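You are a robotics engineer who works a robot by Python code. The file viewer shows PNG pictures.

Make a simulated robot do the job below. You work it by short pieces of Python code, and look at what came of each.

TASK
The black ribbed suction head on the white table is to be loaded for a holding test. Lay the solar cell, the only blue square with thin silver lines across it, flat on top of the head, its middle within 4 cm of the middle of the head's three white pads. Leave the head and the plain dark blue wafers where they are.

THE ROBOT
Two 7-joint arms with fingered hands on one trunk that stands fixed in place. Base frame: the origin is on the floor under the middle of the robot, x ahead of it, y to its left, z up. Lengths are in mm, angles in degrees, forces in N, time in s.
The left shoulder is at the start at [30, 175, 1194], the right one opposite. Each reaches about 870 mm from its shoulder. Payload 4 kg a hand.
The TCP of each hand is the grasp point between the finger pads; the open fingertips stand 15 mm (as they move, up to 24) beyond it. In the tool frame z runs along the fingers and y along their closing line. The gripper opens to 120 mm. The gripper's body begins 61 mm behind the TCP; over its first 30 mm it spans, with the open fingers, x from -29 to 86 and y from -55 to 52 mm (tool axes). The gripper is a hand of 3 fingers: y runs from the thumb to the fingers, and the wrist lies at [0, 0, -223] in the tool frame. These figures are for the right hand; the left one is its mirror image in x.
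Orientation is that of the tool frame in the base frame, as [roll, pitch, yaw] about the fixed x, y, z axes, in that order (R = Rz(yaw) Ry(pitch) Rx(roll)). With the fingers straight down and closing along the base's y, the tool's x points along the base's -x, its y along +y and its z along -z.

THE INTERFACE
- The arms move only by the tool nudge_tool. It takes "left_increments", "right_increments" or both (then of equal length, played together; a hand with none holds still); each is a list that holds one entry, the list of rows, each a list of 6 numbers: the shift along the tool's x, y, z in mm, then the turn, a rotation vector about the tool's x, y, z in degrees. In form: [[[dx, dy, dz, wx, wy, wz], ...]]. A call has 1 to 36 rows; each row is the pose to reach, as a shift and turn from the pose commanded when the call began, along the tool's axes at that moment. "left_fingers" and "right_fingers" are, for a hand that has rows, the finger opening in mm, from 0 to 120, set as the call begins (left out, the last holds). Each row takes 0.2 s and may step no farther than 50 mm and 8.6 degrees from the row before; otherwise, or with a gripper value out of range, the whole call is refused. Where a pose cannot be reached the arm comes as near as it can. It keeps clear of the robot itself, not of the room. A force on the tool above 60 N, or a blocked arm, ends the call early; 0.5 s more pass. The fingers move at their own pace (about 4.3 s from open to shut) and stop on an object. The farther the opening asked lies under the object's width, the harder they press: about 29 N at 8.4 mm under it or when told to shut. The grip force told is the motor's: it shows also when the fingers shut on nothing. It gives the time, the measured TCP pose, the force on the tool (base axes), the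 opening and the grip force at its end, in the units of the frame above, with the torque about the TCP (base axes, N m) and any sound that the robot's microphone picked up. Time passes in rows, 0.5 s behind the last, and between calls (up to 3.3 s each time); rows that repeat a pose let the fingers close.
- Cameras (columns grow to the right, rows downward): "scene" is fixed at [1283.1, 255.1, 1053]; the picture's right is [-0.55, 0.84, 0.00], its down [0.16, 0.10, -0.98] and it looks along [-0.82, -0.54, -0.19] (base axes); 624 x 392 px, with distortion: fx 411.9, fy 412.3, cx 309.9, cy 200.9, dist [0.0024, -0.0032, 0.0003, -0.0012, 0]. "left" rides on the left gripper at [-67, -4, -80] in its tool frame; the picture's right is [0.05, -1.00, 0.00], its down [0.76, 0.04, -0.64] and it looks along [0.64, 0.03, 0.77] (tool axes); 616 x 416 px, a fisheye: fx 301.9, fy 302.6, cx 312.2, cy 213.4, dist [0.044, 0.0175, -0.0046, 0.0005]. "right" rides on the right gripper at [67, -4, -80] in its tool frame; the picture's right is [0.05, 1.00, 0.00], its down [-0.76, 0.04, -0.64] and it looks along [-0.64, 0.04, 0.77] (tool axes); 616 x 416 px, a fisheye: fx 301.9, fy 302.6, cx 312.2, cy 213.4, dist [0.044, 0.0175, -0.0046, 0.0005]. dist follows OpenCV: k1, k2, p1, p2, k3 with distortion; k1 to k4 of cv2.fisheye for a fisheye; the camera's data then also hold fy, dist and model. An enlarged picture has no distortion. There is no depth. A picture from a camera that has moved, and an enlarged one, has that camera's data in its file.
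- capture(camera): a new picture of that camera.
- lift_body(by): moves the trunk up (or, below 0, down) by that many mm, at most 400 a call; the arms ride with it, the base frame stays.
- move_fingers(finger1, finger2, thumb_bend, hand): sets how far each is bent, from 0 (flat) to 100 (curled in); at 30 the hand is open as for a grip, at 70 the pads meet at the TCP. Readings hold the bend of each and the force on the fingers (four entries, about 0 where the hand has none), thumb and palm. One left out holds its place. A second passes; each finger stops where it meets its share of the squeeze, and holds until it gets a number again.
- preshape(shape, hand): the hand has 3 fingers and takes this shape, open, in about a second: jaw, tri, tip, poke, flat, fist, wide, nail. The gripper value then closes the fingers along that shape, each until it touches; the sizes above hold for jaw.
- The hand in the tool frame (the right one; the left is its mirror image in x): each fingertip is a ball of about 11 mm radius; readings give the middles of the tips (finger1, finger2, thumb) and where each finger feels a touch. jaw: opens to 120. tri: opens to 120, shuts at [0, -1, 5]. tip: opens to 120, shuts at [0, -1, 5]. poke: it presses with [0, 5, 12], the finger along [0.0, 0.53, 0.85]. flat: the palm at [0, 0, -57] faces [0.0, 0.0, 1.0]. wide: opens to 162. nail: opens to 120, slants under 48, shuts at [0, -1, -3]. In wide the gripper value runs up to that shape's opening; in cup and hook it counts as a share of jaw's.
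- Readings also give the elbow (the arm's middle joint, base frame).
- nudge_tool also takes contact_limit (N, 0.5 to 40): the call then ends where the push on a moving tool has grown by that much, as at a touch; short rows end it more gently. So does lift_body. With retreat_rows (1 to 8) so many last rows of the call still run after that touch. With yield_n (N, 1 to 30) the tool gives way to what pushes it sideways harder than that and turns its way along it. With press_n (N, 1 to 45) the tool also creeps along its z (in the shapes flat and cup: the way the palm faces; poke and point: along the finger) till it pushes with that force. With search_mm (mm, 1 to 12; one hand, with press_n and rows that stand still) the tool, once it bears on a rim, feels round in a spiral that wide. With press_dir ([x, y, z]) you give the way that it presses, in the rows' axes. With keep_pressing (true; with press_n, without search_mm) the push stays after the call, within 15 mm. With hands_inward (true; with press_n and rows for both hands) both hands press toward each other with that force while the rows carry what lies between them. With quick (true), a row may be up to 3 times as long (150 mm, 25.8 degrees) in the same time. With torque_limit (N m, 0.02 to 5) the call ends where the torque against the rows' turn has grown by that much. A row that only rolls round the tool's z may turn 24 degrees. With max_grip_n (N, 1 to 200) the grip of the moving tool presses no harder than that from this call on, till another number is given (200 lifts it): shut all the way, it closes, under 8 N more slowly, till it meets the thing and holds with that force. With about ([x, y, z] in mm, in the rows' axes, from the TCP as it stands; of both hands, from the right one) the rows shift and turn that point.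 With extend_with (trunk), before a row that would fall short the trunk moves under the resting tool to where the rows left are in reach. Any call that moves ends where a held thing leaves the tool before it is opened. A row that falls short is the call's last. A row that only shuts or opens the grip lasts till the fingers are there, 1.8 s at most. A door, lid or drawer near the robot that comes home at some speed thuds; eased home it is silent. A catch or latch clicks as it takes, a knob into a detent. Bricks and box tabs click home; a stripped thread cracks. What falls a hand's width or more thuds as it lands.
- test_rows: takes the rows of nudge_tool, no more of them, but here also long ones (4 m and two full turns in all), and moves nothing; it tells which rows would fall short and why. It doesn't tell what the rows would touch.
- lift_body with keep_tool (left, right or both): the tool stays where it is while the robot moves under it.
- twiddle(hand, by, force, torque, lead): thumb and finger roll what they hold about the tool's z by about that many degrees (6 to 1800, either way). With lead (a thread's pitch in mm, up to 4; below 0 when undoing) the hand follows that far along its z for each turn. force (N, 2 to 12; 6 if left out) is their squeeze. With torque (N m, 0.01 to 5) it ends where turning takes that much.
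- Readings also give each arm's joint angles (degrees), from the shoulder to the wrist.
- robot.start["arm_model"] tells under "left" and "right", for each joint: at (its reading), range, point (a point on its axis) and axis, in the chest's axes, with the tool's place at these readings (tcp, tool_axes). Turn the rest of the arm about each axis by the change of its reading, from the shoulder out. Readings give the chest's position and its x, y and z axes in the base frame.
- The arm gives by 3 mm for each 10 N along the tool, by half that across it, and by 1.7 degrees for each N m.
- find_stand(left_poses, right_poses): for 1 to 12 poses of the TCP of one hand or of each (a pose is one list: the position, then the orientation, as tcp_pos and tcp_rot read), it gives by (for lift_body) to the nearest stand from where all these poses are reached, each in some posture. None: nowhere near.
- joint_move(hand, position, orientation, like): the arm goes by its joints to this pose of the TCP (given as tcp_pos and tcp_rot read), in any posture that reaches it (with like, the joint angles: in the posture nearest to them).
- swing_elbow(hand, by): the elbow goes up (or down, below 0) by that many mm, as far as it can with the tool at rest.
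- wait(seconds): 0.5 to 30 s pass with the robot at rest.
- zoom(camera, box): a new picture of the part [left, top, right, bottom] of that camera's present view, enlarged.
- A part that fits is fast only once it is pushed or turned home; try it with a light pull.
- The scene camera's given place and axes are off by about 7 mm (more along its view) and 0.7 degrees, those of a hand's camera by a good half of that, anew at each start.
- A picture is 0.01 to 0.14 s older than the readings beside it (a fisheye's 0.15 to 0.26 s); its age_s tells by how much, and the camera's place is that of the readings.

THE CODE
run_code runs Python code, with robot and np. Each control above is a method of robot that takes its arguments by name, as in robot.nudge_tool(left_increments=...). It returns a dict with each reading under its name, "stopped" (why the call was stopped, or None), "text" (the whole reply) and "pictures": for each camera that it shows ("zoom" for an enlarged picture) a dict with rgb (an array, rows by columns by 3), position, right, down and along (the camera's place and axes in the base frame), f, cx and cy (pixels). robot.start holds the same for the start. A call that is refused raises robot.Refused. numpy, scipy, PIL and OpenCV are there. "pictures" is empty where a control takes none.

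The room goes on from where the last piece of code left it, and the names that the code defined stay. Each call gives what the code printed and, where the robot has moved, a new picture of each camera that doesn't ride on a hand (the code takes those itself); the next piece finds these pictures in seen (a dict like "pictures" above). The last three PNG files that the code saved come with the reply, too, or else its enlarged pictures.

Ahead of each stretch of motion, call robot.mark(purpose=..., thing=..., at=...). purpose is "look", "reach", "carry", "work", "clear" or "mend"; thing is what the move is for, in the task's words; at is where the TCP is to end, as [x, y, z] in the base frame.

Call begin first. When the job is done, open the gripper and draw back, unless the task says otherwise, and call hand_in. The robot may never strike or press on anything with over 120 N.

Request:
begin()

```text
The code runs in /workdir/runs/start0.
time: 0.0
left_tcp_pos: [512.9, 50.5, 1177.3]
left_tcp_rot: [180.0, 0.0, 180.0]
left_contact_force: [-0.1, 0.3, 0.4]
left_torque: [0.01, -0.01, -0.01]
left_gripper_width: 119.9
left_finger_force: 0.0
left_shape: jaw
left_bend: [30.0, 30.0, 30.0]
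left_finger forces: [0.0, 0.0, 0.1, 0.0, 0.1, 0.1]
left_fingertips: [[-14.6, 71.4, 4.8], [14.7, 70.7, 5.2], [0.2, -72.3, 3.0]]
left_joint angles: [-28.8, 36.5, -11.9, 78.7, -12.5, 72.4, 113.4]
left_elbow: [232.0, 161.1, 1460.2]
right_tcp_pos: [534.8, -312.0, 1150.0]
right_tcp_rot: [-180.0, 0.1, 180.0]
right_contact_force: [0.5, -0.3, 0.4]
right_torque: [-0.03, -0.01, 0.01]
right_gripper_width: 120.0
right_finger_force: 0.0
right_shape: jaw
right_bend: [30.0, 30.0, 30.0]
right_finger forces: [0.0, 0.0, 0.1, 0.0, 0.0, 0.0]
right_fingertips: [[15.0, 70.0, 4.9], [-15.2, 70.0, 4.9], [0.3, -72.0, 2.8]]
right_joint angles: [15.5, 31.9, 12.5, 74.7, -27.7, 74.1, -87.2]
right_elbow: [231.9, -310.9, 1425.1]
trunk travel left (down, up): [-256.0, 284.0]
chest position: [0.6, 0.4, 1194.5]
chest axes: [[1.0, 0.0, -0.0004], [0.0, 1.0, 0.0], [0.0004, 0.0, 1.0]]
at 0 s; pictures: scene
```

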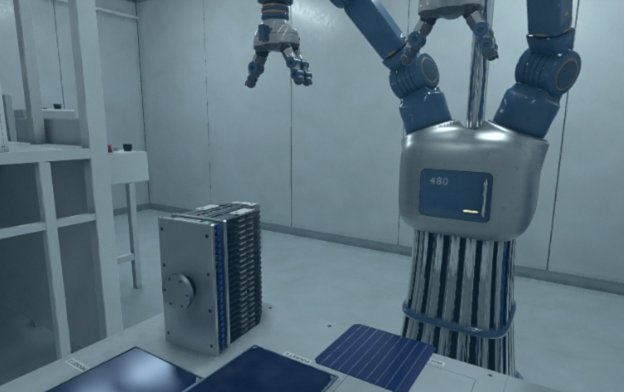

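```python
from PIL import Image
import json
def save(p,name,scale=1):
    im=Image.fromarray(np.asarray(p['rgb']).astype(np.uint8))
    if scale!=1: im=im.resize((int(im.width*scale),int(im.height*scale)),Image.LANCZOS)
    im.save(name)
def info(p):
    return {k:(np.round(v,4).tolist() if not isinstance(v,str) else v) for k,v in p.items() if k!='rgb'}
print(robot.start.keys())
print(robot.start['arm_model'])
P0={}
for c in ['scene','left','right']:
    r=robot.capture(camera=c)
    p=r['pictures'][c]; P0[c]=p
    print(c,info(p)); save(p,c+'0.png',2)
```

```text
dict_keys(['stopped', 'text', 'time', 'left_tcp_pos', 'left_tcp_rot', 'left_contact_force', 'left_torque', 'left_gripper_width', 'left_finger_force', 'left_shape', 'left_bend', 'left_finger forces', 'left_fingertips', 'left_joint angles', 'left_elbow', 'right_tcp_pos', 'right_tcp_rot', 'right_contact_force', 'right_torque', 'right_gripper_width', 'right_finger_force', 'right_shape', 'right_bend', 'right_finger forces', 'right_fingertips', 'right_joint angles', 'right_elbow', 'trunk travel left (down, up)', 'chest position', 'chest axes', 'pictures', 'arm_model'])
{'left': {'at': [-28.81, 36.53, -11.85, 78.72, -12.52, 72.37, 113.37], 'range': [[-129.0, 129.0], [-84.0, 118.0], [-147.0, 147.0], [2.0, 147.0], [-164.0, 164.0], [-115.0, 115.0], [-172.0, 172.0]], 'point': [[29.6, 120.2, -150.1], [29.5, 175.0, 0.2], [81.5, 175.6, 85.4], [231.3, 163.2, 267.0], [330.2, 128.9, 270.8], [513.0, 50.0, 207.6], [513.0, 50.0, 137.6]], 'axis': [[-0.0004, 0.3429, 0.9394], [0.482, 0.8231, -0.3003], [-0.5212, -0.0061, -0.8534], [0.3271, 0.9222, -0.2064], [-0.875, 0.378, 0.3024], [0.3967, 0.918, 0.0003], [-0.0006, 0.0, 1.0]], 'slides': [False, False, False, False, False, False, False], 'tcp': [513.1, 50.0, -15.0], 'tool_axes': [[-1.0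, 0.0, -0.0006], [0.0, 1.0, 0.0], [0.0006, 0.0, -1.0]]}, 'right': {'at': [15.51, 31.89, 12.54, 74.72, -27.7, 74.1, -87.17], 'range': [[-129.0, 129.0], [-84.0, 118.0], [-147.0, 147.0], [2.0, 147.0], [-164.0, 164.0], [-115.0, 115.0], [-172.0, 172.0]], 'point': [[29.6, -120.1, -150.1], [29.5, -175.0, 0.2], [80.3, -217.3, 75.0], [229.6, -310.1, 232.0], [333.6, -321.7, 235.8], [534.3, -311.8, 178.7], [534.3, -311.8, 108.7]], 'axis': [[0.0004, 0.3429, -0.9394], [0.2673, 0.9052, 0.3305], [0.5087, -0.4238, 0.7494], [0.0832, 0.8906, 0.4472], [0.9607, 0.0476, -0.2735], [-0.0495, 0.9988, 0.0], [0.0004, 0.0001, -1.0]], 'slides': [False, False, False, False, False, False, False], 'tcp': [534.4, -311.7, -43.9], 'tool_axes': [[-1.0, -0.0001, -0.0004], [-0.0001, 1.0, 0.0], [0.0004, 0.0001, -1.0]]}}
scene {'position': [1283.1, 255.1, 1053.0], 'right': [-0.5459, 0.8379, 0.0], 'down': [0.1576, 0.1026, -0.9822], 'along': [-0.8229, -0.5361, -0.188], 'f': 411.9, 'cx': 309.9, 'cy': 200.9, 'fy': 412.3, 'dist': [0.0024, -0.0032, 0.0003, -0.0012, 0.0], 'model': 'radial', 'age_s': 0.093}
left {'position': [580.6, 45.2, 1257.4], 'right': [-0.0536, -0.9985, -0.0011], 'down': [-0.7645, 0.0403, 0.6435], 'along': [-0.6424, 0.0353, -0.7655], 'f': 301.9, 'cx': 312.2, 'cy': 213.4, 'fy': 302.6, 'dist': [0.044, 0.0175, -0.0046, 0.0005], 'model': 'fisheye', 'age_s': 0.241}
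right {'position': [467.9, -314.2, 1228.3], 'right': [-0.0533, 0.9985, -0.0], 'down': [0.7643, 0.0409, 0.6435], 'along': [0.6427, 0.0343, -0.7654], 'f': 301.9, 'cx': 312.2, 'cy': 213.4, 'fy': 302.6, 'dist': [0.044, 0.0175, -0.0046, 0.0005], 'model': 'fisheye', 'age_s': 0.191}
at 0 s; pictures: scene0.png, left0.png, right0.png
```

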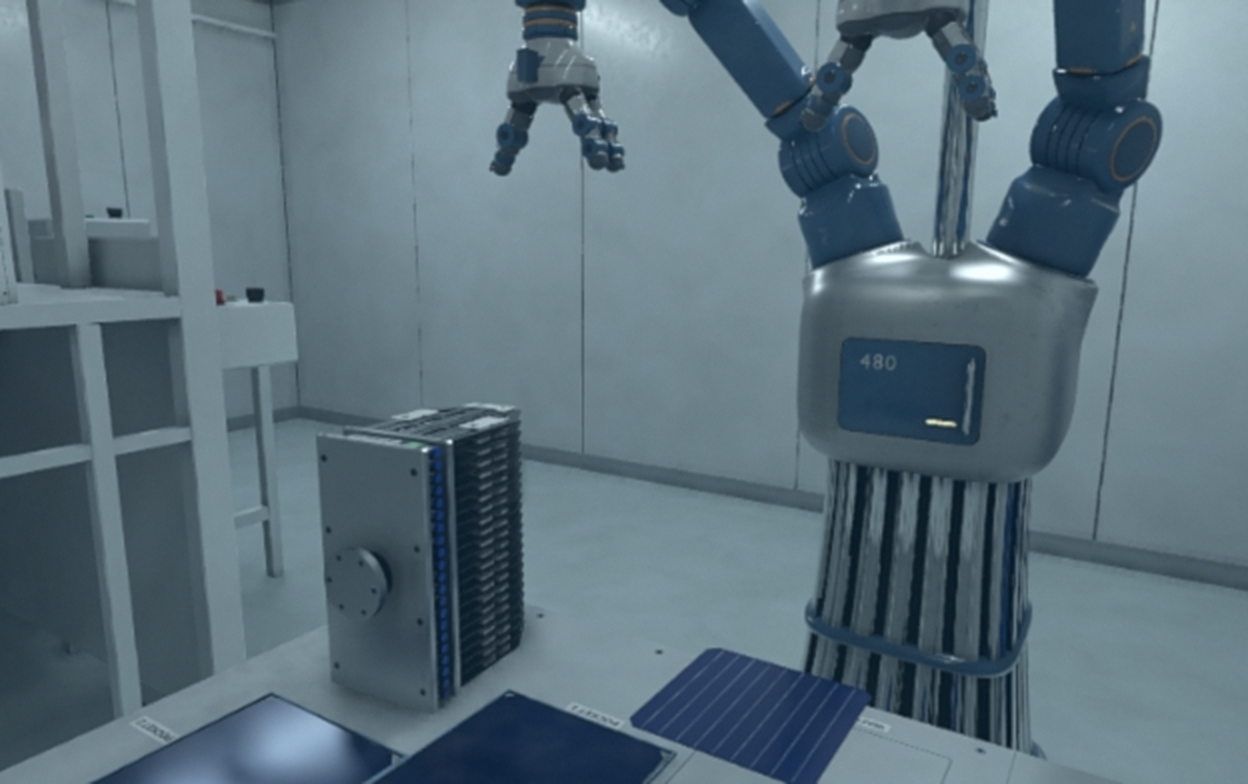

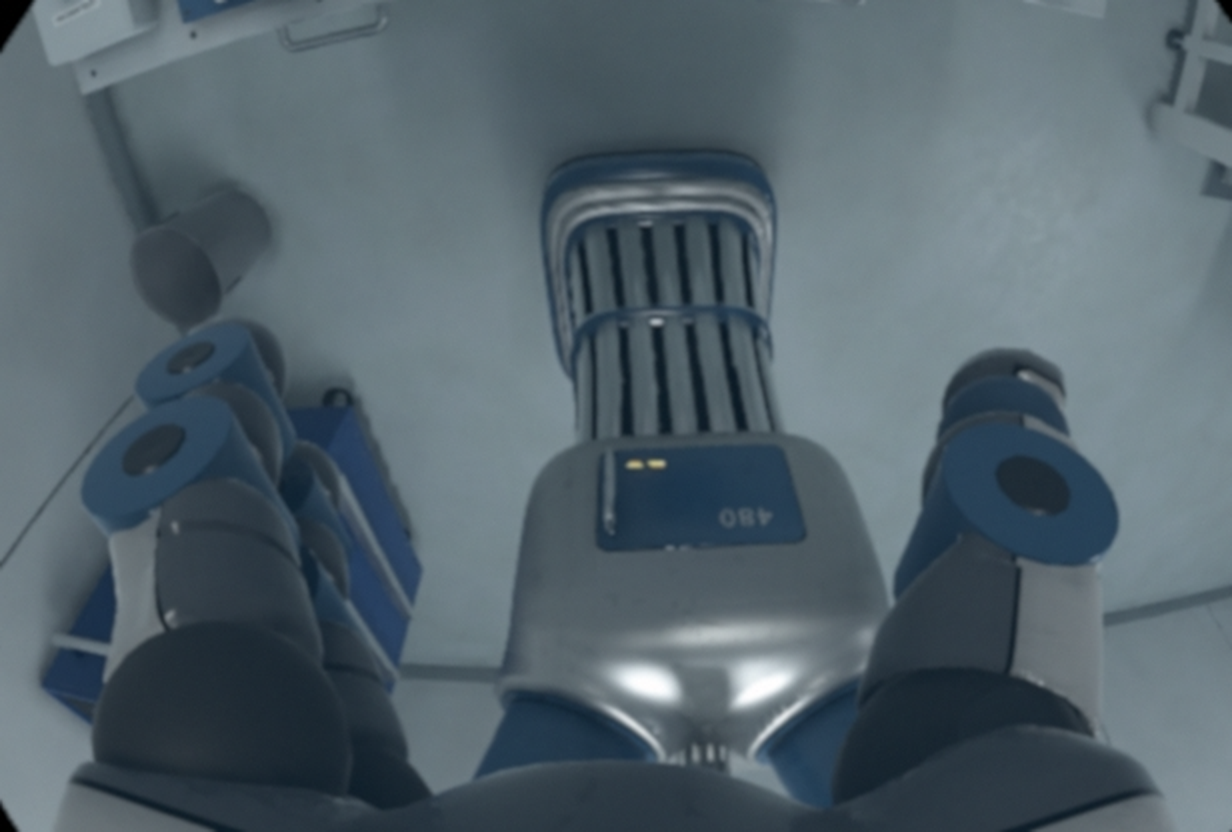

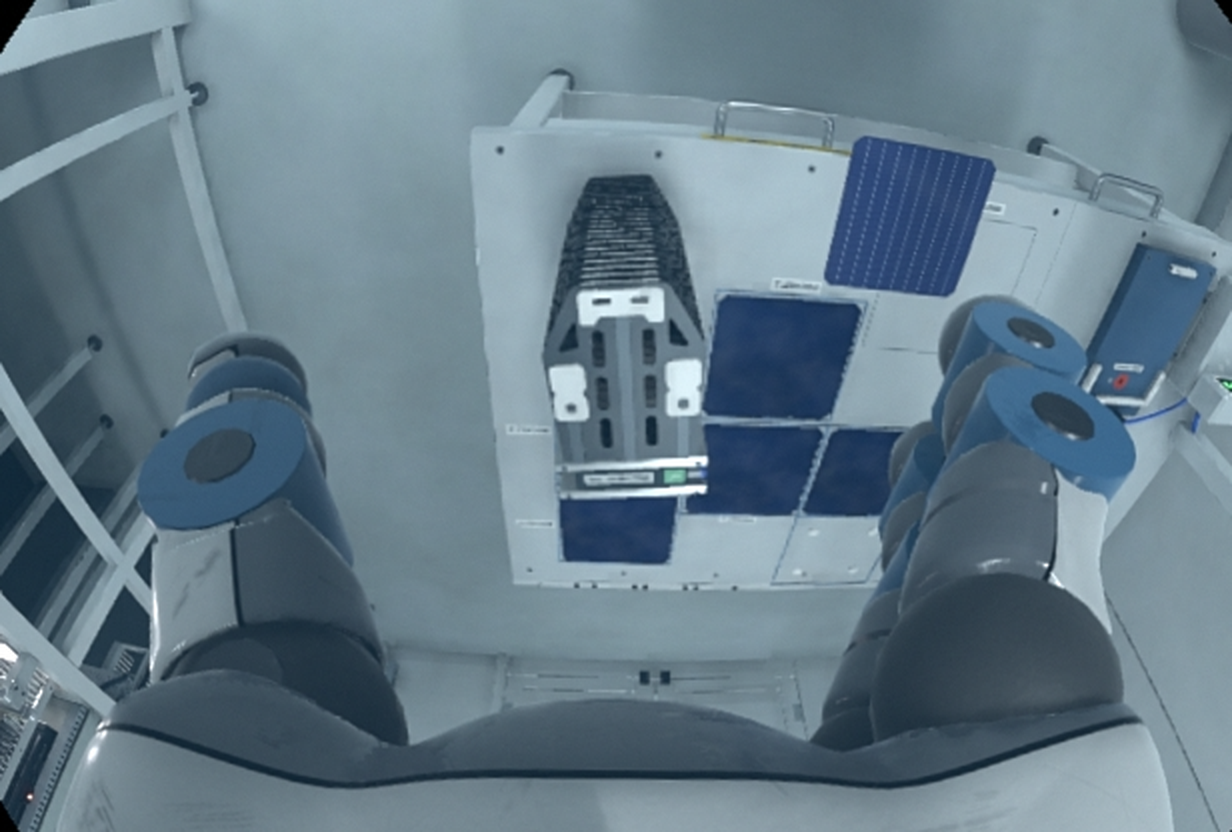

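```python
Z={}
def zoom(cam,box,name):
    r=robot.zoom(camera=cam,box=box); p=r['pictures']['zoom']; Z[name]=p
    print(name,p['rgb'].shape,info(p)); save(p,name+'.png'); return p
zoom('scene',[300,300,460,392],'s_cell')
zoom('right',[395,50,525,165],'r_cell')
zoom('scene',[150,180,280,260],'s_head')
```

```text
s_cell (388, 624, 3) {'position': [1283.1, 255.1, 1053.0], 'right': [-0.5459, 0.8379, 0.0], 'down': [0.1576, 0.1026, -0.9822], 'along': [-0.8229, -0.5361, -0.188], 'f': 1604.9, 'cx': 38.3, 'cy': -370.6, 'age_s': 0.093}
r_cell (616, 616, 3) {'position': [467.9, -314.2, 1228.3], 'right': [-0.0533, 0.9985, -0.0], 'down': [0.7643, 0.0409, 0.6435], 'along': [0.6427, 0.0343, -0.7654], 'f': 980.0, 'cx': -276.9, 'cy': 730.6, 'age_s': 0.191}
s_head (388, 624, 3) {'position': [1283.1, 255.1, 1053.0], 'right': [-0.5459, 0.8379, 0.0], 'down': [0.1576, 0.1026, -0.9822], 'along': [-0.8229, -0.5361, -0.188], 'f': 1980.2, 'cx': 767.4, 'cy': 102.4, 'age_s': 0.093}
at 0 s; pictures: s_cell.png, r_cell.png, s_head.png
```

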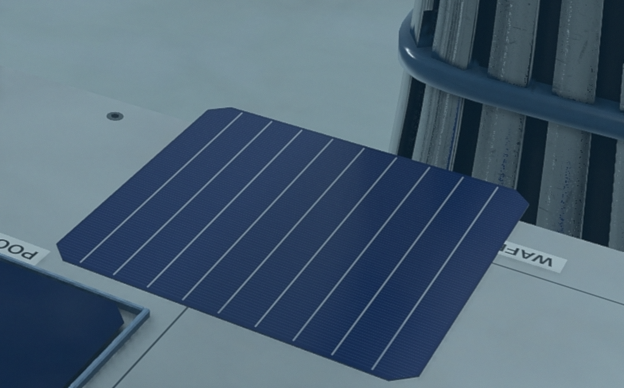

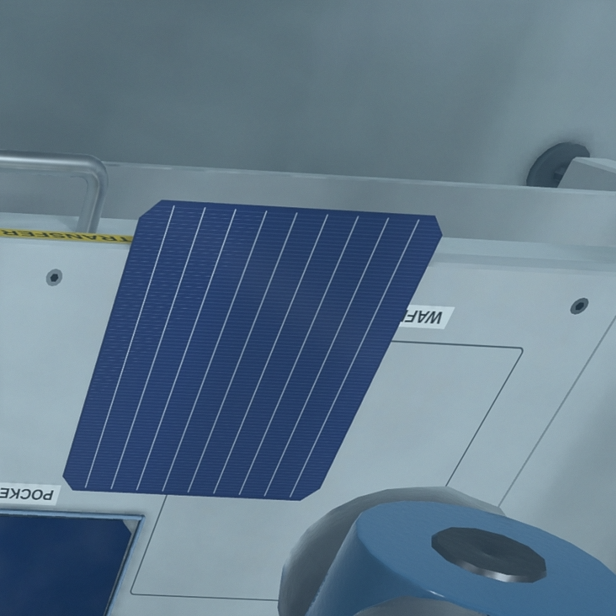

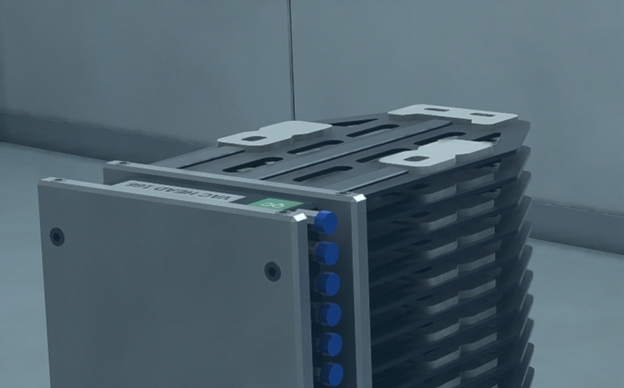

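```python
import cv2
from scipy.spatial.transform import Rotation as Rot
def ray(p,u,v):
    f=p['f']; fy=p.get('fy',f)
    K=np.array([[f,0,p['cx']],[0,fy,p['cy']],[0,0,1.]])
    if p.get('model')=='fisheye':
        x,y=cv2.fisheye.undistortPoints(np.array([[[u,v]]],float),K,np.array(p['dist']))[0,0]
    elif p.get('model')=='radial':
        x,y=cv2.undistortPoints(np.array([[[u,v]]],float),K,np.array(p['dist']))[0,0]
    else: x,y=(u-p['cx'])/f,(v-p['cy'])/fy
    d=np.array(p['right'])*x+np.array(p['down'])*y+np.array(p['along'])
    return np.array(p['position'],float),d/np.linalg.norm(d)
def tri(*obs):
    A=np.zeros((3,3));b=np.zeros(3);rs=[ray(*o) for o in obs]
    for o,d in rs:
        M=np.eye(3)-np.outer(d,d);A+=M;b+=M@o
    X=np.linalg.solve(A,b)
    return X,[np.linalg.norm(np.cross(X-o,d)) for o,d in rs]
def onz(p,u,v,z):
    o,d=ray(p,u,v);return o+d*(z-o[2])/d[2]
def proj(p,X):
    d=np.array(X,float)-np.array(p['position']);c=np.array([d@p['right'],d@p['down'],d@p['along']])
    f=p['f']; fy=p.get('fy',f)
    K=np.array([[f,0,p['cx']],[0,fy,p['cy']],[0,0,1.]])
    if p.get('model')=='fisheye':
        return cv2.fisheye.projectPoints(c.reshape(1,1,3),np.zeros(3),np.zeros(3),K,np.array(p['dist']))[0][0,0]
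    return np.array([f*c[0]/c[2]+p['cx'],fy*c[1]/c[2]+p['cy']])
np.set_printoptions(precision=1,suppress=True)
S=[(208,110),(232,107),(514,188),(529,204),(418,376),(389,380),(63,260),(56,244)]
R=[(139,217),(161,200),(434,216),(442,235),(318,489),(301,500),(72,489),(63,476)]
for s,r in zip(S,R):
    X,e=tri((Z['s_cell'],*s),(Z['r_cell'],*r));print(X,np.round(e,1))
print('screw',tri((Z['s_cell'],115,116),(Z['r_cell'],54,277)))
print('label corner',tri((Z['s_cell'],567,260),(Z['r_cell'],454,307)),tri((Z['s_cell'],559,273),(Z['r_cell'],444,329)))
print('pocket corner',tri((Z['s_cell'],149,310),(Z['r_cell'],143,516)))
zoom('right',[260,125,365,255],'r_head')
zoom('right',[340,35,460,110],'r_edge')
zoom('scene',[380,320,540,392],'s_edge')
```

```text
[584.8 -89.5 651.3] [4.2 4.2]
[575.9 -80.5 651.7] [3.9 3.9]
[575.2  66.6 652.2] [3.8 3.8]
[584.1  76.3 651.5] [3.7 3.7]
[732.6  76.4 651.1] [3.1 3.1]
[740.8  68.2 651.2] [3.7 3.7]
[741.8 -80.2 651.1] [3.8 3.8]
[733.4 -88.8 651.5] [4.1 4.1]
screw (array([ 617.2, -126.5,  651.2]), [np.float64(4.225302474862116), np.float64(4.225302474862219)])
label corner (array([619.9, 103.2, 650.9]), [np.float64(3.4654966439383372), np.float64(3.4654966439384056)]) (array([631.9, 103.4, 651.3]), [np.float64(3.775841867583463), np.float64(3.775841867583546)])
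pocket corner (array([756.4, -29.8, 653.6]), [np.float64(3.2576169861064734), np.float64(3.257616986106421)])
r_head (616, 616, 3) {'position': [467.9, -314.2, 1228.3], 'right': [-0.0533, 0.9985, -0.0], 'down': [0.7643, 0.0409, 0.6435], 'along': [0.6427, 0.0343, -0.7654], 'f': 1395.5, 'cx': 306.3, 'cy': 421.3, 'age_s': 0.191}
r_edge (616, 616, 3) {'position': [467.9, -314.2, 1228.3], 'right': [-0.0533, 0.9985, -0.0], 'down': [0.7643, 0.0409, 0.6435], 'along': [0.6427, 0.0343, -0.7654], 'f': 1248.9, 'cx': -119.6, 'cy': 971.8, 'age_s': 0.191}
s_edge (388, 624, 3) {'position': [1283.1, 255.1, 1053.0], 'right': [-0.5459, 0.8379, 0.0], 'down': [0.1576, 0.1026, -0.9822], 'along': [-0.8229, -0.5361, -0.188], 'f': 1603.2, 'cx': -273.2, 'cy': -399.3, 'age_s': 0.093}
at 0 s; pictures: r_head.png, r_edge.png, s_edge.png
```

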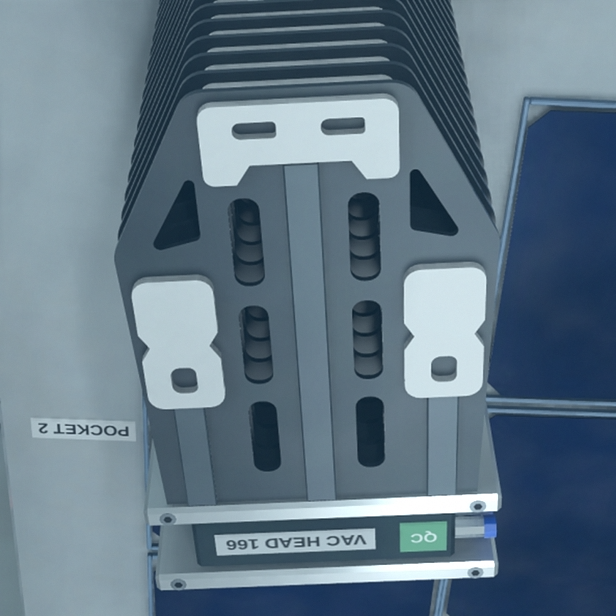

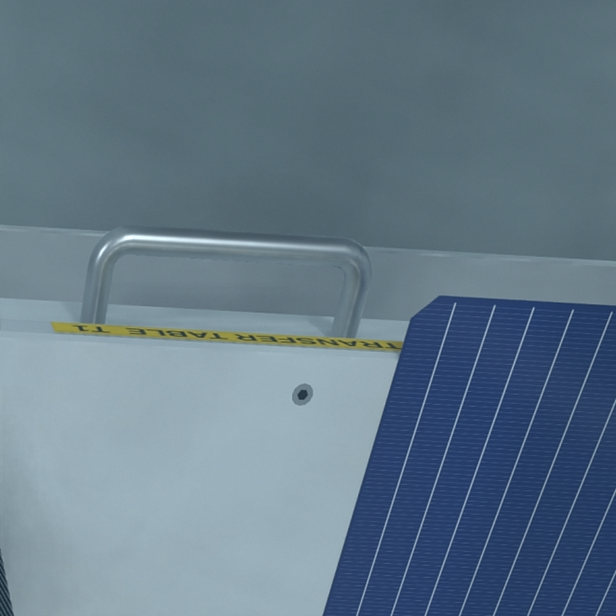

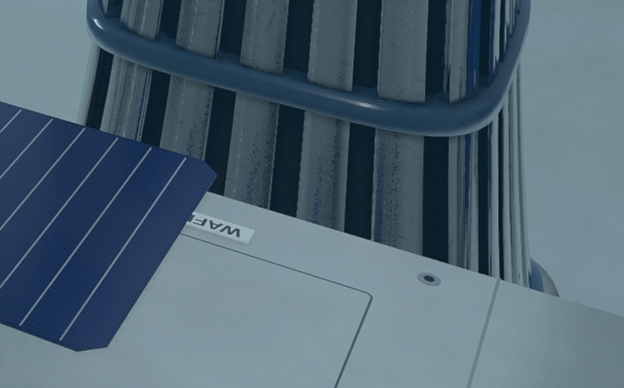

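```python
for uv in [(208,191),(350,234),(498,278),(620,314)]: print('edge s',onz(Z['s_edge'],*uv,651))
for uv in [(0,333),(200,342),(400,352)]: print('edge r',onz(Z['r_edge'],*uv,651))
for uv in [(0,243),(130,249),(425,268),(615,279)]: print('edge r',onz(Z['r_cell'],*uv,651))
for s,r in zip(S,R): print(onz(Z['s_cell'],*s,651),onz(Z['r_cell'],*r,651))
H={'holeR':((253,138),(185,379)),'holeL':((416,158),(444,368)),'slotR':((437,110),(254,129)),'slotL':((483,114),(343,125)),
'scrR':((122,163),(168,519)),'scrL':((347,194),(478,507)),'scrR2':((57,179),(178,584)),'scrL2':((288,213),(475,572))}
for k,(s,r) in H.items(): print(k,tri((Z['s_head'],*s),(Z['r_head'],*r)))
zoom('right',[420,50,540,130],'r_edge2')
zoom('left',[20,0,220,60],'l_edge')
zoom('right',[225,25,365,110],'r_edge3')
```

```text
edge s [603.9  74.6 651. ]
edge s [604.1 136.5 651. ]
edge s [603.8 195.3 651. ]
edge s [603.3 239.9 651. ]
edge r [ 598.  -256.7  651. ]
edge r [ 596.9 -171.6  651. ]
edge r [596.3 -85.7 651. ]
edge r [ 599.4 -156.7  651. ]
edge r [598.6 -85.3 651. ]
edge r [599.5  80.  651. ]
edge r [599.5 188.2 651. ]
[588.2 -92.4 651. ] [582.8 -85.6 651. ]
[578.4 -83.4 651. ] [574.2 -76.6 651. ]
[577.6  63.9 651. ] [574.   71.5 651. ]
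[587.8  74.  651. ] [582.8  80.7 651. ]
[735.4  74.3 651. ] [731.5  79.6 651. ]
[743.8  65.7 651. ] [739.6  72.1 651. ]
[744.2 -83.1 651. ] [739.9 -77.  651. ]
[735.4 -92.3 651. ] [731.4 -85.2 651. ]
holeR (array([ 742.1, -340. ,  887.8]), [np.float64(3.5977383543182024), np.float64(3.597738354318261)])
holeL (array([ 732.9, -260.1,  888.1]), [np.float64(3.6203766712244603), np.float64(3.620376671224616)])
slotR (array([ 654.2, -321.3,  887.4]), [np.float64(3.6041872155619945), np.float64(3.6041872155619252)])
slotL (array([ 651.4, -297.4,  888. ]), [np.float64(3.6933849256894953), np.float64(3.6933849256895166)])
scrR (array([ 802.8, -345.5,  888.1]), [np.float64(3.241793088151679), np.float64(3.2417930881517507)])
scrL (array([ 790.4, -241. ,  888.1]), [np.float64(2.543338332739737), np.float64(2.5433383327396237)])
scrR2 (array([ 834.6, -342.2,  888.4]), [np.float64(3.2661644349519428), np.float64(3.266164434952162)])
scrL2 (array([ 821.8, -237.7,  888.1]), [np.float64(2.4493613420448197), np.float64(2.449361342044877)])
r_edge2 (616, 616, 3) {'position': [467.9, -314.2, 1228.3], 'right': [-0.0533, 0.9985, -0.0], 'down': [0.7643, 0.0409, 0.6435], 'along': [0.6427, 0.0343, -0.7654], 'f': 989.1, 'cx': -375.4, 'cy': 807.2, 'age_s': 0.191}
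l_edge (616, 616, 3) {'position': [580.6, 45.2, 1257.4], 'right': [-0.0536, -0.9985, -0.0011], 'down': [-0.7645, 0.0403, 0.6435], 'along': [-0.6424, 0.0353, -0.7655], 'f': 470.7, 'cx': 775.7, 'cy': 723.2, 'age_s': 0.241}
r_edge3 (616, 616, 3) {'position': [467.9, -314.2, 1228.3], 'right': [-0.0533, 0.9985, -0.0], 'down': [0.7643, 0.0409, 0.6435], 'along': [0.6427, 0.0343, -0.7654], 'f': 1155.7, 'cx': 386.0, 'cy': 928.4, 'age_s': 0.191}
at 0 s; pictures: r_edge2.png, l_edge.png, r_edge3.png
```

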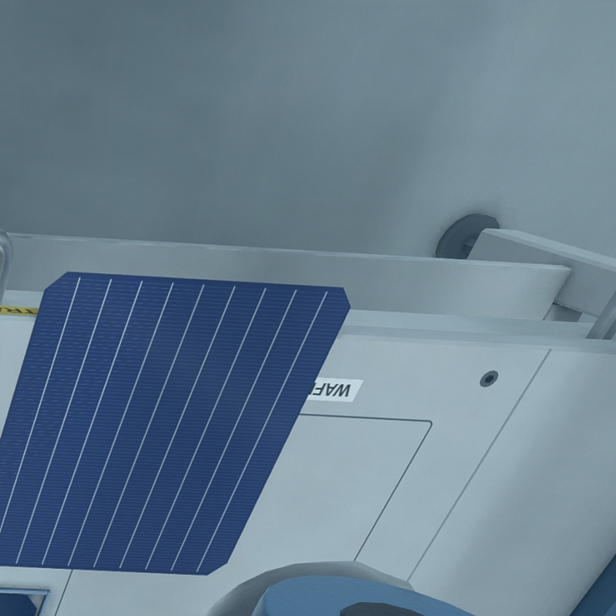

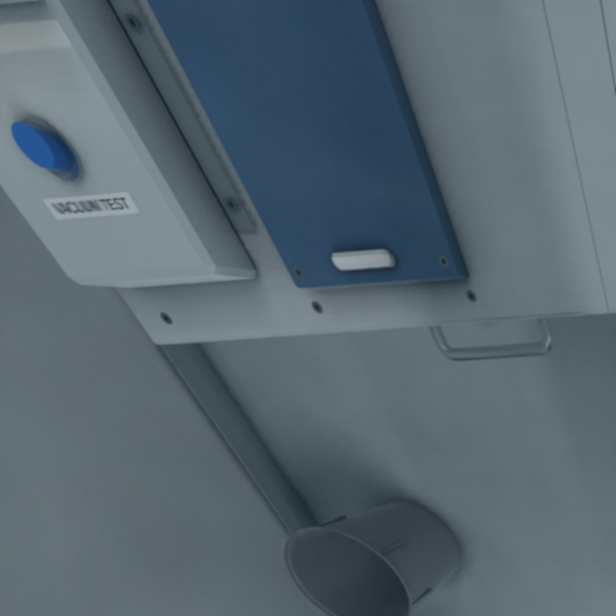

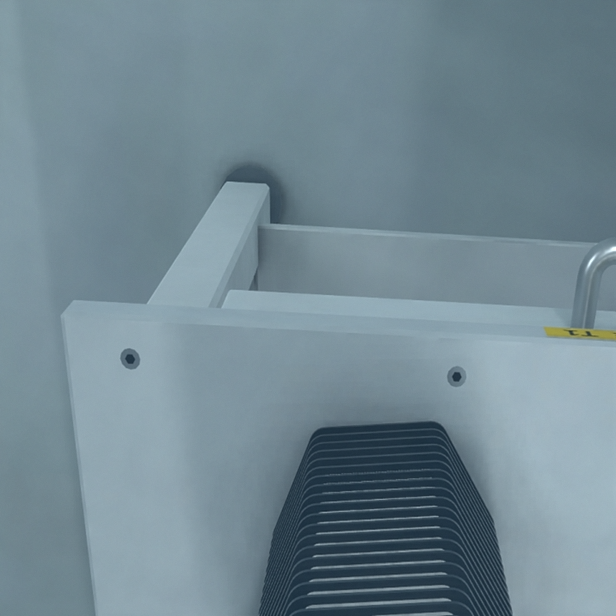

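```python
pads={'front':[(197,103),(398,97),(400,176),(203,186)],'R':[(131,281),(212,277),(225,405),(147,409)],'L':[(404,268),(486,266),(481,394),(405,397)]}
cs=[]
for k,v in pads.items():
    pts=np.array([onz(Z['r_head'],*uv,888) for uv in v]);cs.append(pts.mean(0));print(k,pts.mean(0),pts[:,:2].tolist())
print('mid',np.mean(cs,0))
for uv in [(185,92),(410,86),(115,262),(499,246),(150,508),(498,492)]: print(onz(Z['r_head'],*uv,886))
zoom('scene',[235,10,325,95],'s_rh')
zoom('scene',[395,0,505,70],'s_lh')
zoom('right',[420,130,580,330],'r_f')
```

```text
front [ 654.2 -306.2  888. ] [[644.1895749589485, -334.059905184978], [639.5788880075642, -280.57406406823605], [663.4282311034256, -277.72851483554297], [669.5226391779628, -332.3106869963357]]
R [ 725.5 -339.3  888. ] [[702.6203128585903, -353.2445524056375], [699.9383270537573, -329.49913620367056], [748.3049082066439, -324.9204029288764], [751.2573244026715, -349.52518874669704]]
L [ 716.8 -259.2  888. ] [[693.7955560002802, -273.6155812204565], [691.8279836522584, -249.830088577877], [739.5646280441372, -244.8704360512147], [742.0404784393857, -268.53672918569293]]
mid [ 698.8 -301.6  888. ]
[ 642.2 -337.4  886. ]
[ 637.2 -277.5  886. ]
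[ 697.5 -358.   886. ]
[ 686.1 -246.6  886. ]
[ 796.4 -349.6  886. ]
[ 782.8 -233.1  886. ]
s_rh (388, 624, 3) {'position': [1283.1, 255.1, 1053.0], 'right': [-0.5459, 0.8379, 0.0], 'down': [0.1576, 0.1026, -0.9822], 'along': [-0.8229, -0.5361, -0.188], 'f': 1881.9, 'cx': 448.2, 'cy': 871.4, 'age_s': 0.093}
s_lh (388, 624, 3) {'position': [1283.1, 255.1, 1053.0], 'right': [-0.5459, 0.8379, 0.0], 'down': [0.1576, 0.1026, -0.9822], 'along': [-0.8229, -0.5361, -0.188], 'f': 2280.1, 'cx': -464.9, 'cy': 1112.4, 'age_s': 0.093}
r_f (616, 616, 3) {'position': [467.9, -314.2, 1228.3], 'right': [-0.0533, 0.9985, -0.0], 'down': [0.7643, 0.0409, 0.6435], 'along': [0.6427, 0.0343, -0.7654], 'f': 689.7, 'cx': -238.0, 'cy': 252.5, 'age_s': 0.191}
at 0 s; pictures: s_rh.png, s_lh.png, r_f.png
```

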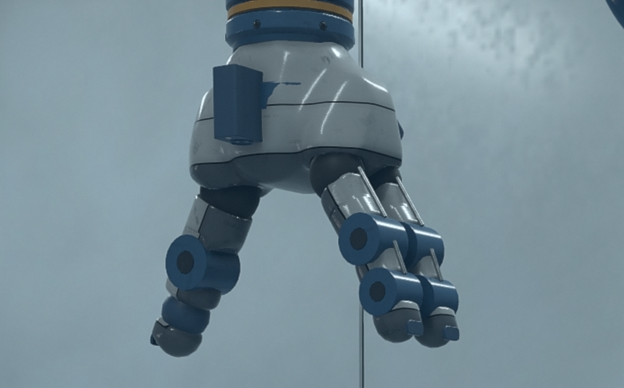

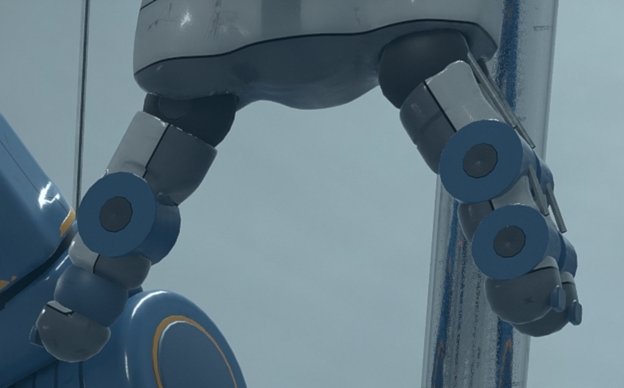

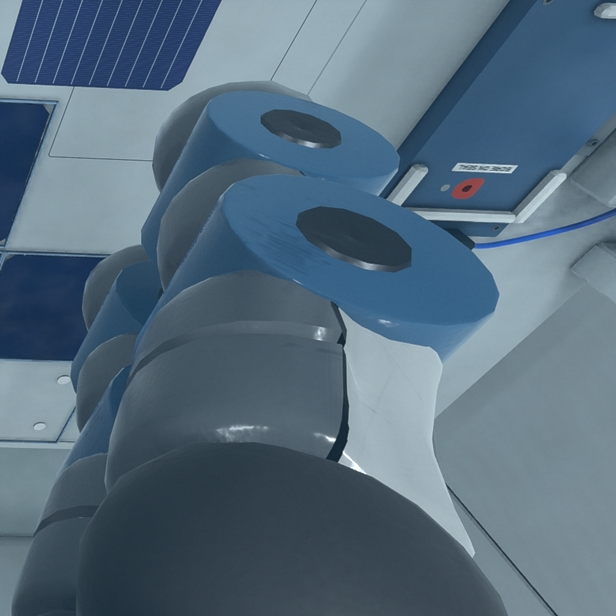

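```python
def Rrpy(r): return Rot.from_euler('xyz',r,degrees=True).as_matrix()
def rpy(R): return Rot.from_matrix(R).as_euler('xyz',degrees=True)
def Rside(tilt,yaw):
    t=np.radians(tilt)
    R=np.array([[0,-1,0],[-np.sin(t),0,-np.cos(t)],[np.cos(t),0,-np.sin(t)]]).T
    return Rot.from_euler('z',yaw,degrees=True).as_matrix()@R
def rows_from(p0,R0,poses):
    return [[float(x) for x in np.r_[R0.T@(np.array(p)-p0),Rot.from_matrix(R0.T@R).as_rotvec(degrees=True)]] for p,R in poses]
def slerp(R0,R1,s): return R0@Rot.from_rotvec(s*Rot.from_matrix(R0.T@R1).as_rotvec()).as_matrix()
def ease(n): 
    t=np.arange(1,n+1)/n; return 0.5-0.5*np.cos(np.pi*t)
def steps(rows):
    a=np.vstack([np.zeros(6),rows]);r=Rot.from_rotvec(a[:,3:],degrees=True)
    return np.linalg.norm(np.diff(a[:,:3],axis=0),axis=1).max(),np.degrees((r[:-1].inv()*r[1:]).magnitude()).max()
p0=np.array(robot.start['right_tcp_pos']);R0=Rrpy(robot.start['right_tcp_rot'])
Rg=Rside(13,0);ppre=np.array([520,-5,660.])
poses=[(p0+(ppre-p0)*s,slerp(R0,Rg,s)) for s in ease(24)]
rows=rows_from(p0,R0,poses);print(steps(rows),rpy(Rg))
print(robot.test_rows(right_increments=[rows])['text'])
more=[([550,-5,652],Rg),([580,-5,651],Rg),([575,-5,700],Rg),([560,-20,850],Rg),([570,-120,940],Rside(13,3)),([615,-310,940],Rside(13,6)),([615,-310,889],Rside(13,6)),([540,-318,889],Rside(13,6))]
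print(robot.test_rows(right_increments=[rows_from(p0,R0,poses+more)])['text'])
print(robot.find_stand(right_poses=[[*map(float,p),*map(float,rpy(R))] for p,R in more])['text'])
```

```text
(np.float64(37.74938660608596), np.float64(7.358265621308238)) [-103.    0.  -90.]
right hand would fall short: row 22, 23, 24 (row 22: joint 2, 5 at its end (1 is at the shoulder); short by 5.0 mm and 1.0 degrees; the last pose is in reach with the trunk moved by -50.0 mm; with extend_with the robot looks for a place from which the rows are in reach)
right fingertips at the last pose, as now bent (base frame): [[508.0, -20.0, 590.0], [508.0, 10.0, 590.0], [538.0, -5.0, 729.0]]
right hand would fall short: row 22, 23, 24, 25, 26, 30, 31 (row 22: joint 2, 5 at its end (1 is at the shoulder); short by 5.0 mm and 1.0 degrees; another posture of the arm reaches the last pose; with extend_with the robot looks for a place from which the rows are in reach)
right fingertips at the last pose, as now bent (base frame): [[530.0, -334.0, 819.0], [527.0, -304.0, 819.0], [559.0, -316.0, 958.0]]
by: -200.0
at 0 s; pictures: scene
```

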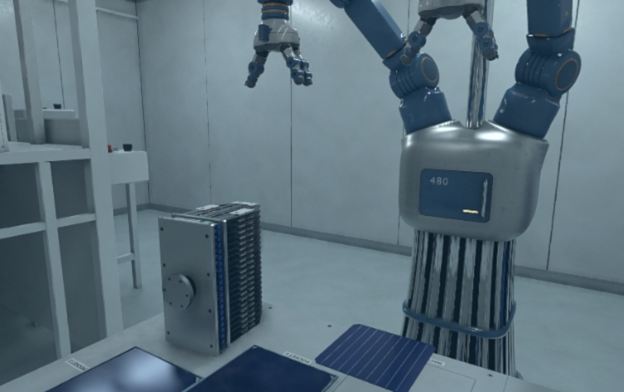

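```python
from scipy.optimize import least_squares
AM=robot.start['arm_model']
def fk(q,hand='right',cz=1194.5,full=False):
    m=AM[hand];R=np.eye(3);t=np.zeros(3);pts=[]
    for i in range(7):
        a=np.array(m['axis'][i]);a=a/np.linalg.norm(a);pt=np.array(m['point'][i])
        pts.append(R@pt+t+[0.6,0.4,cz])
        Ri=Rot.from_rotvec(a*np.radians(q[i]-m['at'][i])).as_matrix()
        t=t+R@(pt-Ri@pt);R=R@Ri
    p=R@np.array(m['tcp'])+t+[0.6,0.4,cz];Rt=R@np.array(m['tool_axes']).T
    return (p,Rt,pts) if full else (p,Rt)
def ik(p,R,q0,hand='right',cz=1194.5,w=0.02):
    rg=np.array(AM[hand]['range'])
    def f(q):
        pp,RR=fk(q,hand,cz);return np.r_[pp-p,5*Rot.from_matrix(R.T@RR).as_rotvec(degrees=True),w*(q-q0)]
    s=least_squares(f,np.clip(q0,rg[:,0]+1,rg[:,1]-1),bounds=(rg[:,0],rg[:,1]),max_nfev=60)
    return s.x,np.linalg.norm(s.fun[:6])
rng=np.random.default_rng(0);rg=np.array(AM['right']['range'])
for dz in [-100,-200]:
  for name,(p,R) in {'grasp':([580,-5,651],Rg),'place':([615,-310,930],Rside(13,6))}.items():
    out=[]
    for k in range(25):
        q0=rng.uniform(rg[:,0],rg[:,1])*0.8;q0[1]=abs(q0[1])
        q,e=ik(np.array(p),R,q0,cz=1194.5+dz)
        if e<1: out.append((fk(q,cz=1194.5+dz,full=True)[2][3],q))
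    print(dz,name)
    for el,q in sorted(out,key=lambda a:a[1][2]): print('  ',el,q)
```

```text
-100 grasp
   [251.9  50.5 984.5] [ -42.7  118.   -39.1   78.1   46.8  -60.7 -161.7]
   [ 291.8   12.2 1001.7] [ -32.   111.5  -28.3   78.1   36.6  -69.  -172. ]
   [ 291.8   12.2 1001.7] [ -32.   111.5  -28.3   78.1   36.5  -69.  -172. ]
   [ 291.8   12.2 1001.7] [ -32.   111.5  -28.3   78.1   36.5  -69.  -172. ]
   [ 291.8   12.2 1001.7] [ -32.   111.5  -28.3   78.1   36.5  -69.  -172. ]
   [ 291.8   12.2 1001.7] [ -32.   111.5  -28.3   78.1   36.5  -69.  -172. ]
   [ 315.5  -23.8 1006.2] [ -23.6  108.   -19.7   78.1 -151.7   74.    -0.3]
   [ 329.3  -54.5 1004.6] [ -16.8  106.1  -12.8   78.1 -158.5   77.1   -7.1]
   [ 336.8  -79.6 1000.2] [ -11.3  105.2   -7.3   78.1 -164.    78.9  -12.7]
   [ 336.8  -79.6 1000.2] [ -11.3  105.2   -7.3   78.1 -164.    78.9  -12.7]
   [ 342.6 -122.   986.8] [ -2.  104.8   2.2  78.1   6.4 -80.8 157.6]
   [ 336.3 -173.   959.6] [ 10.  106.4  14.4  78.1  -6.3 -80.8 144.9]
   [ 327.3 -195.6  942.2] [ 16.  108.2  20.5  78.1 -12.7 -79.8 138.4]
   [ 326.8 -196.6  941.3] [ 16.3 108.3  20.8  78.1 -13.  -79.7 138.1]
   [ 321.1 -206.1  932.4] [ 19.  109.4  23.6  78.1 164.   78.9 -44.9]
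   [ 307.4 -223.   913.6] [ 24.6 112.   29.2  78.1 -22.  -76.9 129.1]
   [ 305.1 -225.   910.7] [ 25.4 112.4  30.   78.1 157.2  76.6 -51.7]
   [ 292.5 -234.9  895.9] [ 29.4 114.7  34.1  78.1 -27.2 -74.6 123.8]
   [ 284.  -239.7  886.6] [ 31.9 116.3  36.6  78.1 -29.8 -73.2 121.1]
   [ 274.8 -243.6  877.1] [ 34.3 118.   39.1  78.1 147.5  71.6 -61.5]
   [ 274.8 -243.6  877.1] [ 34.3 118.   39.1  78.1 147.5  71.6 -61.5]
   [ 274.8 -243.6  877.1] [ 34.3 118.   39.1  78.1 147.5  71.6 -61.5]
   [ 274.8 -243.6  877.1] [ 34.3 118.   39.1  78.1 147.5  71.6 -61.5]
   [ 274.8 -243.7  877. ] [ 34.3 118.   39.2  78.1 -32.5 -71.6 118.5]
-100 place
   [ 333.6 -171.3 1235.7] [-15.2  63.4 -56.3 112.1 155.5  76.3  32.2]
   [ 331.6 -179.1 1239.9] [-14.1  62.  -54.5 112.1 154.8  75.5  30.5]
   [ 329.7 -185.9 1243.5] [ -13.1   60.8  -52.9  112.1  -25.8  -74.8 -151. ]
   [ 328.  -192.1 1246.3] [ -12.2   59.8  -51.5  112.1  -26.2  -74.2 -152.3]
   [ 326.9 -196.  1248. ] [ -11.6   59.1  -50.6  112.1  -26.5  -73.8 -153.2]
   [ 316.9 -227.3 1259. ] [ -6.2  54.4 -42.8 112.1 151.2  70.6  20.4]
   [ 300.4 -271.3 1266.8] [   2.9   49.   -30.4  112.1  -31.2  -65.8 -168.6]
   [ 293.4 -288.1 1267.4] [   6.9   47.5  -25.1  112.1  -31.9  -63.9 -172. ]
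   [ 275.  -328.1 1263.5] [ 17.9  44.8 -11.3 112.1 146.7  59.1  -0.5]
   [ 258.4 -360.3 1254.2] [ 27.8  44.2   1.1 112.1 -33.7 -54.9 172. ]
   [ 188.5 -460.4 1167. ] [ 62.   55.9  45.4 112.1 152.8  38.8 -44.1]
   [ 183.6 -465.2 1157.9] [ 63.8  57.4  48.  112.1 154.   37.8 -47.4]
   [ 176.7 -471.3 1144.2] [ 66.1  59.8  51.5 112.1 156.   36.4 -52.4]
   [ 142.2 -487.4 1055.1] [ 75.9  75.6  69.1 112.1  -7.  -31.   93.3]
   [ 134.2 -485.2 1026.4] [ 77.7  81.   73.7 112.1  -0.6 -30.6  81.6]
   [ 128.6 -480.8 1002.3] [ 78.9  85.5  77.3 112.1   4.9 -30.8  71.7]
   [ 121.9 -468.5  963.6] [ 80.2  93.1  83.1 112.1  13.3 -32.1  56. ]
   [ 120.3 -462.8  950.5] [  80.5   95.8   85.1  112.1 -164.    32.8 -129.2]
   [ 120.3 -462.7  950.3] [  80.5   95.8   85.2  112.1 -164.    32.8 -129.2]
-200 grasp
   [175.  116.3 914.6] [ -65.3  118.   -53.6   97.9   46.4  -46.  -136.5]
   [175.  116.3 914.6] [ -65.3  118.   -53.6   97.8   46.4  -46.  -136.5]
   [240.1  84.9 970.4] [ -52.6  105.   -41.5   97.9   41.6  -59.2 -153.6]
   [278.6  49.7 993.7] [ -43.7   98.3  -32.9   97.9   36.7  -66.7 -163.8]
   [ 344.3  -59.6 1005.1] [-20.7  89.  -10.5  97.9  22.  -79.9 172. ]
   [ 363.5 -157.7  970.2] [ -0.3  88.9   9.5  97.9   6.9 -85.4 150.6]
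   [ 362.9 -176.1  958.9] [  3.8  89.7  13.5  97.9   3.6 -85.8 146.1]
   [ 345.3 -239.3  902.5] [ 19.4  95.7  28.7  97.9  -9.4 -84.9 128.2]
   [ 343.5 -242.3  898.7] [ 20.2  96.2  29.5  97.9 -10.2 -84.7 127.2]
   [ 340.6 -246.9  892.8] [ 21.6  97.   30.8  97.9 -11.4 -84.4 125.6]
   [ 337.  -251.9  885.7] [ 23.1  97.9  32.3  97.9 -12.7 -84.  123.6]
   [ 327.2 -262.8  868.2] [ 26.8 100.4  35.9  97.8 164.   82.8 -60.9]
   [ 327.1 -262.8  868.2] [ 26.8 100.4  35.9  97.8 164.   82.8 -60.9]
   [ 327.1 -262.8  868.2] [ 26.8 100.4  35.9  97.8 164.   82.8 -60.9]
   [ 319.7 -269.2  856.1] [ 29.2 102.2  38.2  97.8 161.8  81.9 -64. ]
   [ 304.6 -278.3  833.8] [ 33.5 105.7  42.4  97.9 -22.  -79.9 110.4]
   [ 294.  -282.5  819.4] [ 36.2 108.1  44.9  97.9 -24.3 -78.4 106.9]
   [ 289.6 -283.7  813.6] [ 37.2 109.1  45.9  97.9 -25.3 -77.8 105.4]
   [ 268.9 -286.4  788.6] [ 41.7 113.8  50.2  97.8 150.8  74.7 -80.7]
   [ 266.2 -286.5  785.5] [ 42.3 114.4  50.7  97.9 -29.7 -74.3  98.5]
   [ 250.2 -285.2  768.1] [ 45.4 118.   53.6  97.9 -32.3 -71.8  94.2]
   [ 250.2 -285.2  768.1] [ 45.4 118.   53.7  97.9 -32.3 -71.8  94.2]
-200 place
   [331.8 -30.8 975.9] [ -29.1  103.5 -107.2  115.8  -10.   -90.3  -88.9]
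   [ 332.3  -34.2 1026.1] [ -31.4   94.3 -100.2  115.8  -15.5  -88.1  -98.7]
   [ 329.9  -43.6 1065.6] [ -32.3   86.8  -94.8  115.8  -19.5  -85.7 -106.5]
   [ 281.8 -169.4 1215.3] [ -24.7   49.2  -63.5  115.8  -34.   -66.5 -144.1]
   [ 281.5 -170.4 1215.7] [ -24.6   49.   -63.2  115.8  -34.   -66.3 -144.3]
   [ 273.8 -189.1 1223.7] [ -21.9   45.5  -58.6  115.8  -34.8  -63.9 -148.2]
   [ 269.8 -198.9 1227.1] [-20.3  43.7 -56.  115.7 144.9  62.6  29.8]
   [ 260.1 -221.7 1233.2] [ -16.    39.9  -49.4  115.8  -35.6  -59.7 -155. ]
   [ 253.  -238.8 1236. ] [-12.1  37.4 -43.9 115.7 144.1  57.5  21.5]
   [ 252.3 -240.5 1236.2] [ -11.7   37.2  -43.3  115.8  -35.9  -57.3 -158.9]
   [ 247.3 -252.3 1237.2] [ -8.7  35.6 -39.2 115.7 144.   55.8  18.6]
   [ 241.7 -265.2 1237.7] [  -5.    34.   -34.3  115.8  -35.9  -54.1 -164.2]
   [ 226.7 -300.  1234.8] [   6.8   30.8  -19.3  115.8  -35.3  -49.7 -172. ]
   [ 226.7 -300.1 1234.8] [   6.8   30.8  -19.3  115.7  -35.3  -49.7 -172. ]
   [ 222.2 -310.3 1232.8] [ 10.8  30.2 -14.4 115.7 145.   48.4   5.6]
   [ 216.1 -324.3 1229.2] [ 16.6  29.6  -7.3 115.7 145.7  46.6   2.1]
   [ 200.1 -360.3 1215.2] [ 32.3  29.9  11.9 115.8 -31.7 -42.  172. ]
   [ 170.8 -424.5 1167.3] [ 57.7  37.7  44.5 115.7 158.3  34.2 -32.8]
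   [ 140.2 -485.2 1052.9] [ 74.7  59.4  74.  115.7   7.1 -30.5  96.2]
   [ 135.8 -491.7 1011.3] [  76.7   67.    80.5  115.7 -164.    32.1  -99.7]
   [ 135.8 -491.7 1011.3] [  76.7   67.1   80.5  115.7 -164.    32.1  -99.7]
   [ 135.8 -491.7 1011.2] [  76.7   67.1   80.5  115.7 -164.    32.1  -99.7]
   [ 134.2 -490.7  960. ] [  77.7   76.6   87.6  115.7 -155.4   35.7 -117. ]
at 0 s; pictures: none, as the robot has not moved
```

```python
for dz in [80,120,160,200,240]:
    up=np.array([0,0,dz])
    ps=[(p0+(ppre+up-p0)*s,slerp(R0,Rg,s)) for s in ease(22)]
    more=[([550,-5,652],Rg),([580,-5,651],Rg),([577,-10,700],Rg),([570,-50,800],Rside(13,1)),([570,-120,915],Rside(13,3)),([590,-220,935],Rside(13,5)),([610,-310,925],Rside(13,6)),([610,-310,889],Rside(13,6)),([540,-318,889],Rside(13,6)),([480,-325,920],Rside(13,6))]
    ps+=[(np.array(p)+up,R) for p,R in more]
    r=robot.test_rows(right_increments=[rows_from(p0,R0,ps)]);print(dz,r['text'].split('\n')[0])
print(r.keys())
```

```text
80 every row is in reach
120 every row is in reach
160 every row is in reach
200 every row is in reach
240 every row is in reach
dict_keys(['stopped', 'text', 'every row is in reach', 'right fingertips at the last pose, as now bent (base frame)', 'pictures'])
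at 0 s; pictures: scene
```

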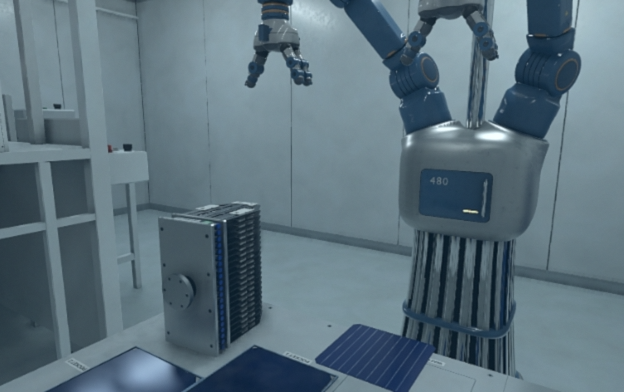

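```python
def show(r):
    print('stopped',r['stopped'])
    for k in ['time','right_tcp_pos','right_tcp_rot','right_contact_force','right_torque','right_gripper_width','right_finger_force','right_bend','right_finger forces','right_fingertips','right_joint angles','right_elbow','left_tcp_pos','chest position']:
        print(k,r.get(k))
    p=np.array(r['right_tcp_pos']);R=Rrpy(r['right_tcp_rot'])
    print('tips base',[np.round(p+R@np.array(t),1).tolist() for t in r['right_fingertips']])
    print({k:v for k,v in r.items() if k not in robot.start and k!='pictures'})
robot.mark(purpose='reach',thing='solar cell',at=[float(x) for x in ppre])
r=robot.lift_body(by=-130);show(r)
p1=np.array(r['right_tcp_pos']);R1=Rrpy(r['right_tcp_rot'])
rows=rows_from(p1,R1,[(p1+(ppre-p1)*s,slerp(R1,Rg,s)) for s in ease(22)]);print(steps(rows))
t=robot.test_rows(right_increments=[rows]);print(t['text'])
if 'every row is in reach' in t['text']:
    r=robot.nudge_tool(right_increments=[rows],right_fingers=36);show(r)
    p=robot.capture(camera='right')['pictures']['right'];P1=p;save(p,'right1.png',2)
```

```text
stopped None
time 2.2
right_tcp_pos [535.7, -311.1, 1020.8]
right_tcp_rot [-180.0, 0.1, 180.0]
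right_contact_force [1.5, -0.3, -0.5]
right_torque [0.0, -0.02, 0.01]
right_gripper_width 120.0
right_finger_force 0.1
right_bend [30.0, 30.0, 30.0]
right_finger forces [0.0, 0.1, 0.0, 0.0, 0.0, 0.0]
right_fingertips [[15.0, 70.0, 4.9], [-15.2, 70.0, 4.9], [0.3, -72.0, 2.8]]
right_joint angles [15.5, 31.8, 12.6, 74.6, -27.7, 74.3, -87.2]
right_elbow [229.6, -309.2, 1295.1]
left_tcp_pos [513.9, 49.1, 1048.9]
chest position [-0.4, 0.6, 1064.1]
tips base [[520.7, -241.1, 1015.9], [550.9, -241.1, 1015.9], [535.4, -383.1, 1018.0]]
{}
(np.float64(33.68688269547184), np.float64(8.022837133737251))
every row is in reach
right fingertips at the last pose, as now bent (base frame): [[508.0, -21.0, 590.0], [508.0, 9.0, 590.0], [538.0, -6.0, 728.0]]
stopped None
time 7.0
right_tcp_pos [518.5, -5.2, 658.1]
right_tcp_rot [-103.1, 0.1, -90.0]
right_contact_force [1.0, 0.3, -0.3]
right_torque [-0.02, 0.01, -0.01]
right_gripper_width 36.1
right_finger_force 0.1
right_bend [58.0, 58.0, 58.0]
right_finger forces [0.0, 0.0, 0.0, 0.0, 0.0, 0.0]
right_fingertips [[14.7, 28.5, 5.1], [-14.6, 29.3, 5.0], [0.4, -30.0, 3.0]]
right_joint angles [-27.1, 101.1, -15.2, 97.2, -151.1, 85.7, 2.1]
right_elbow [318.0, -9.7, 1017.9]
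left_tcp_pos [513.2, 51.4, 1047.4]
chest position [-0.1, 0.8, 1063.6]
tips base [[517.0, -19.8, 629.2], [516.7, 9.5, 628.5], [528.2, -5.6, 686.6]]
{"right joints allow a turn about the tool's z of": [180.0, -200.0]}
at 7 s; pictures: scene, right1.png
```

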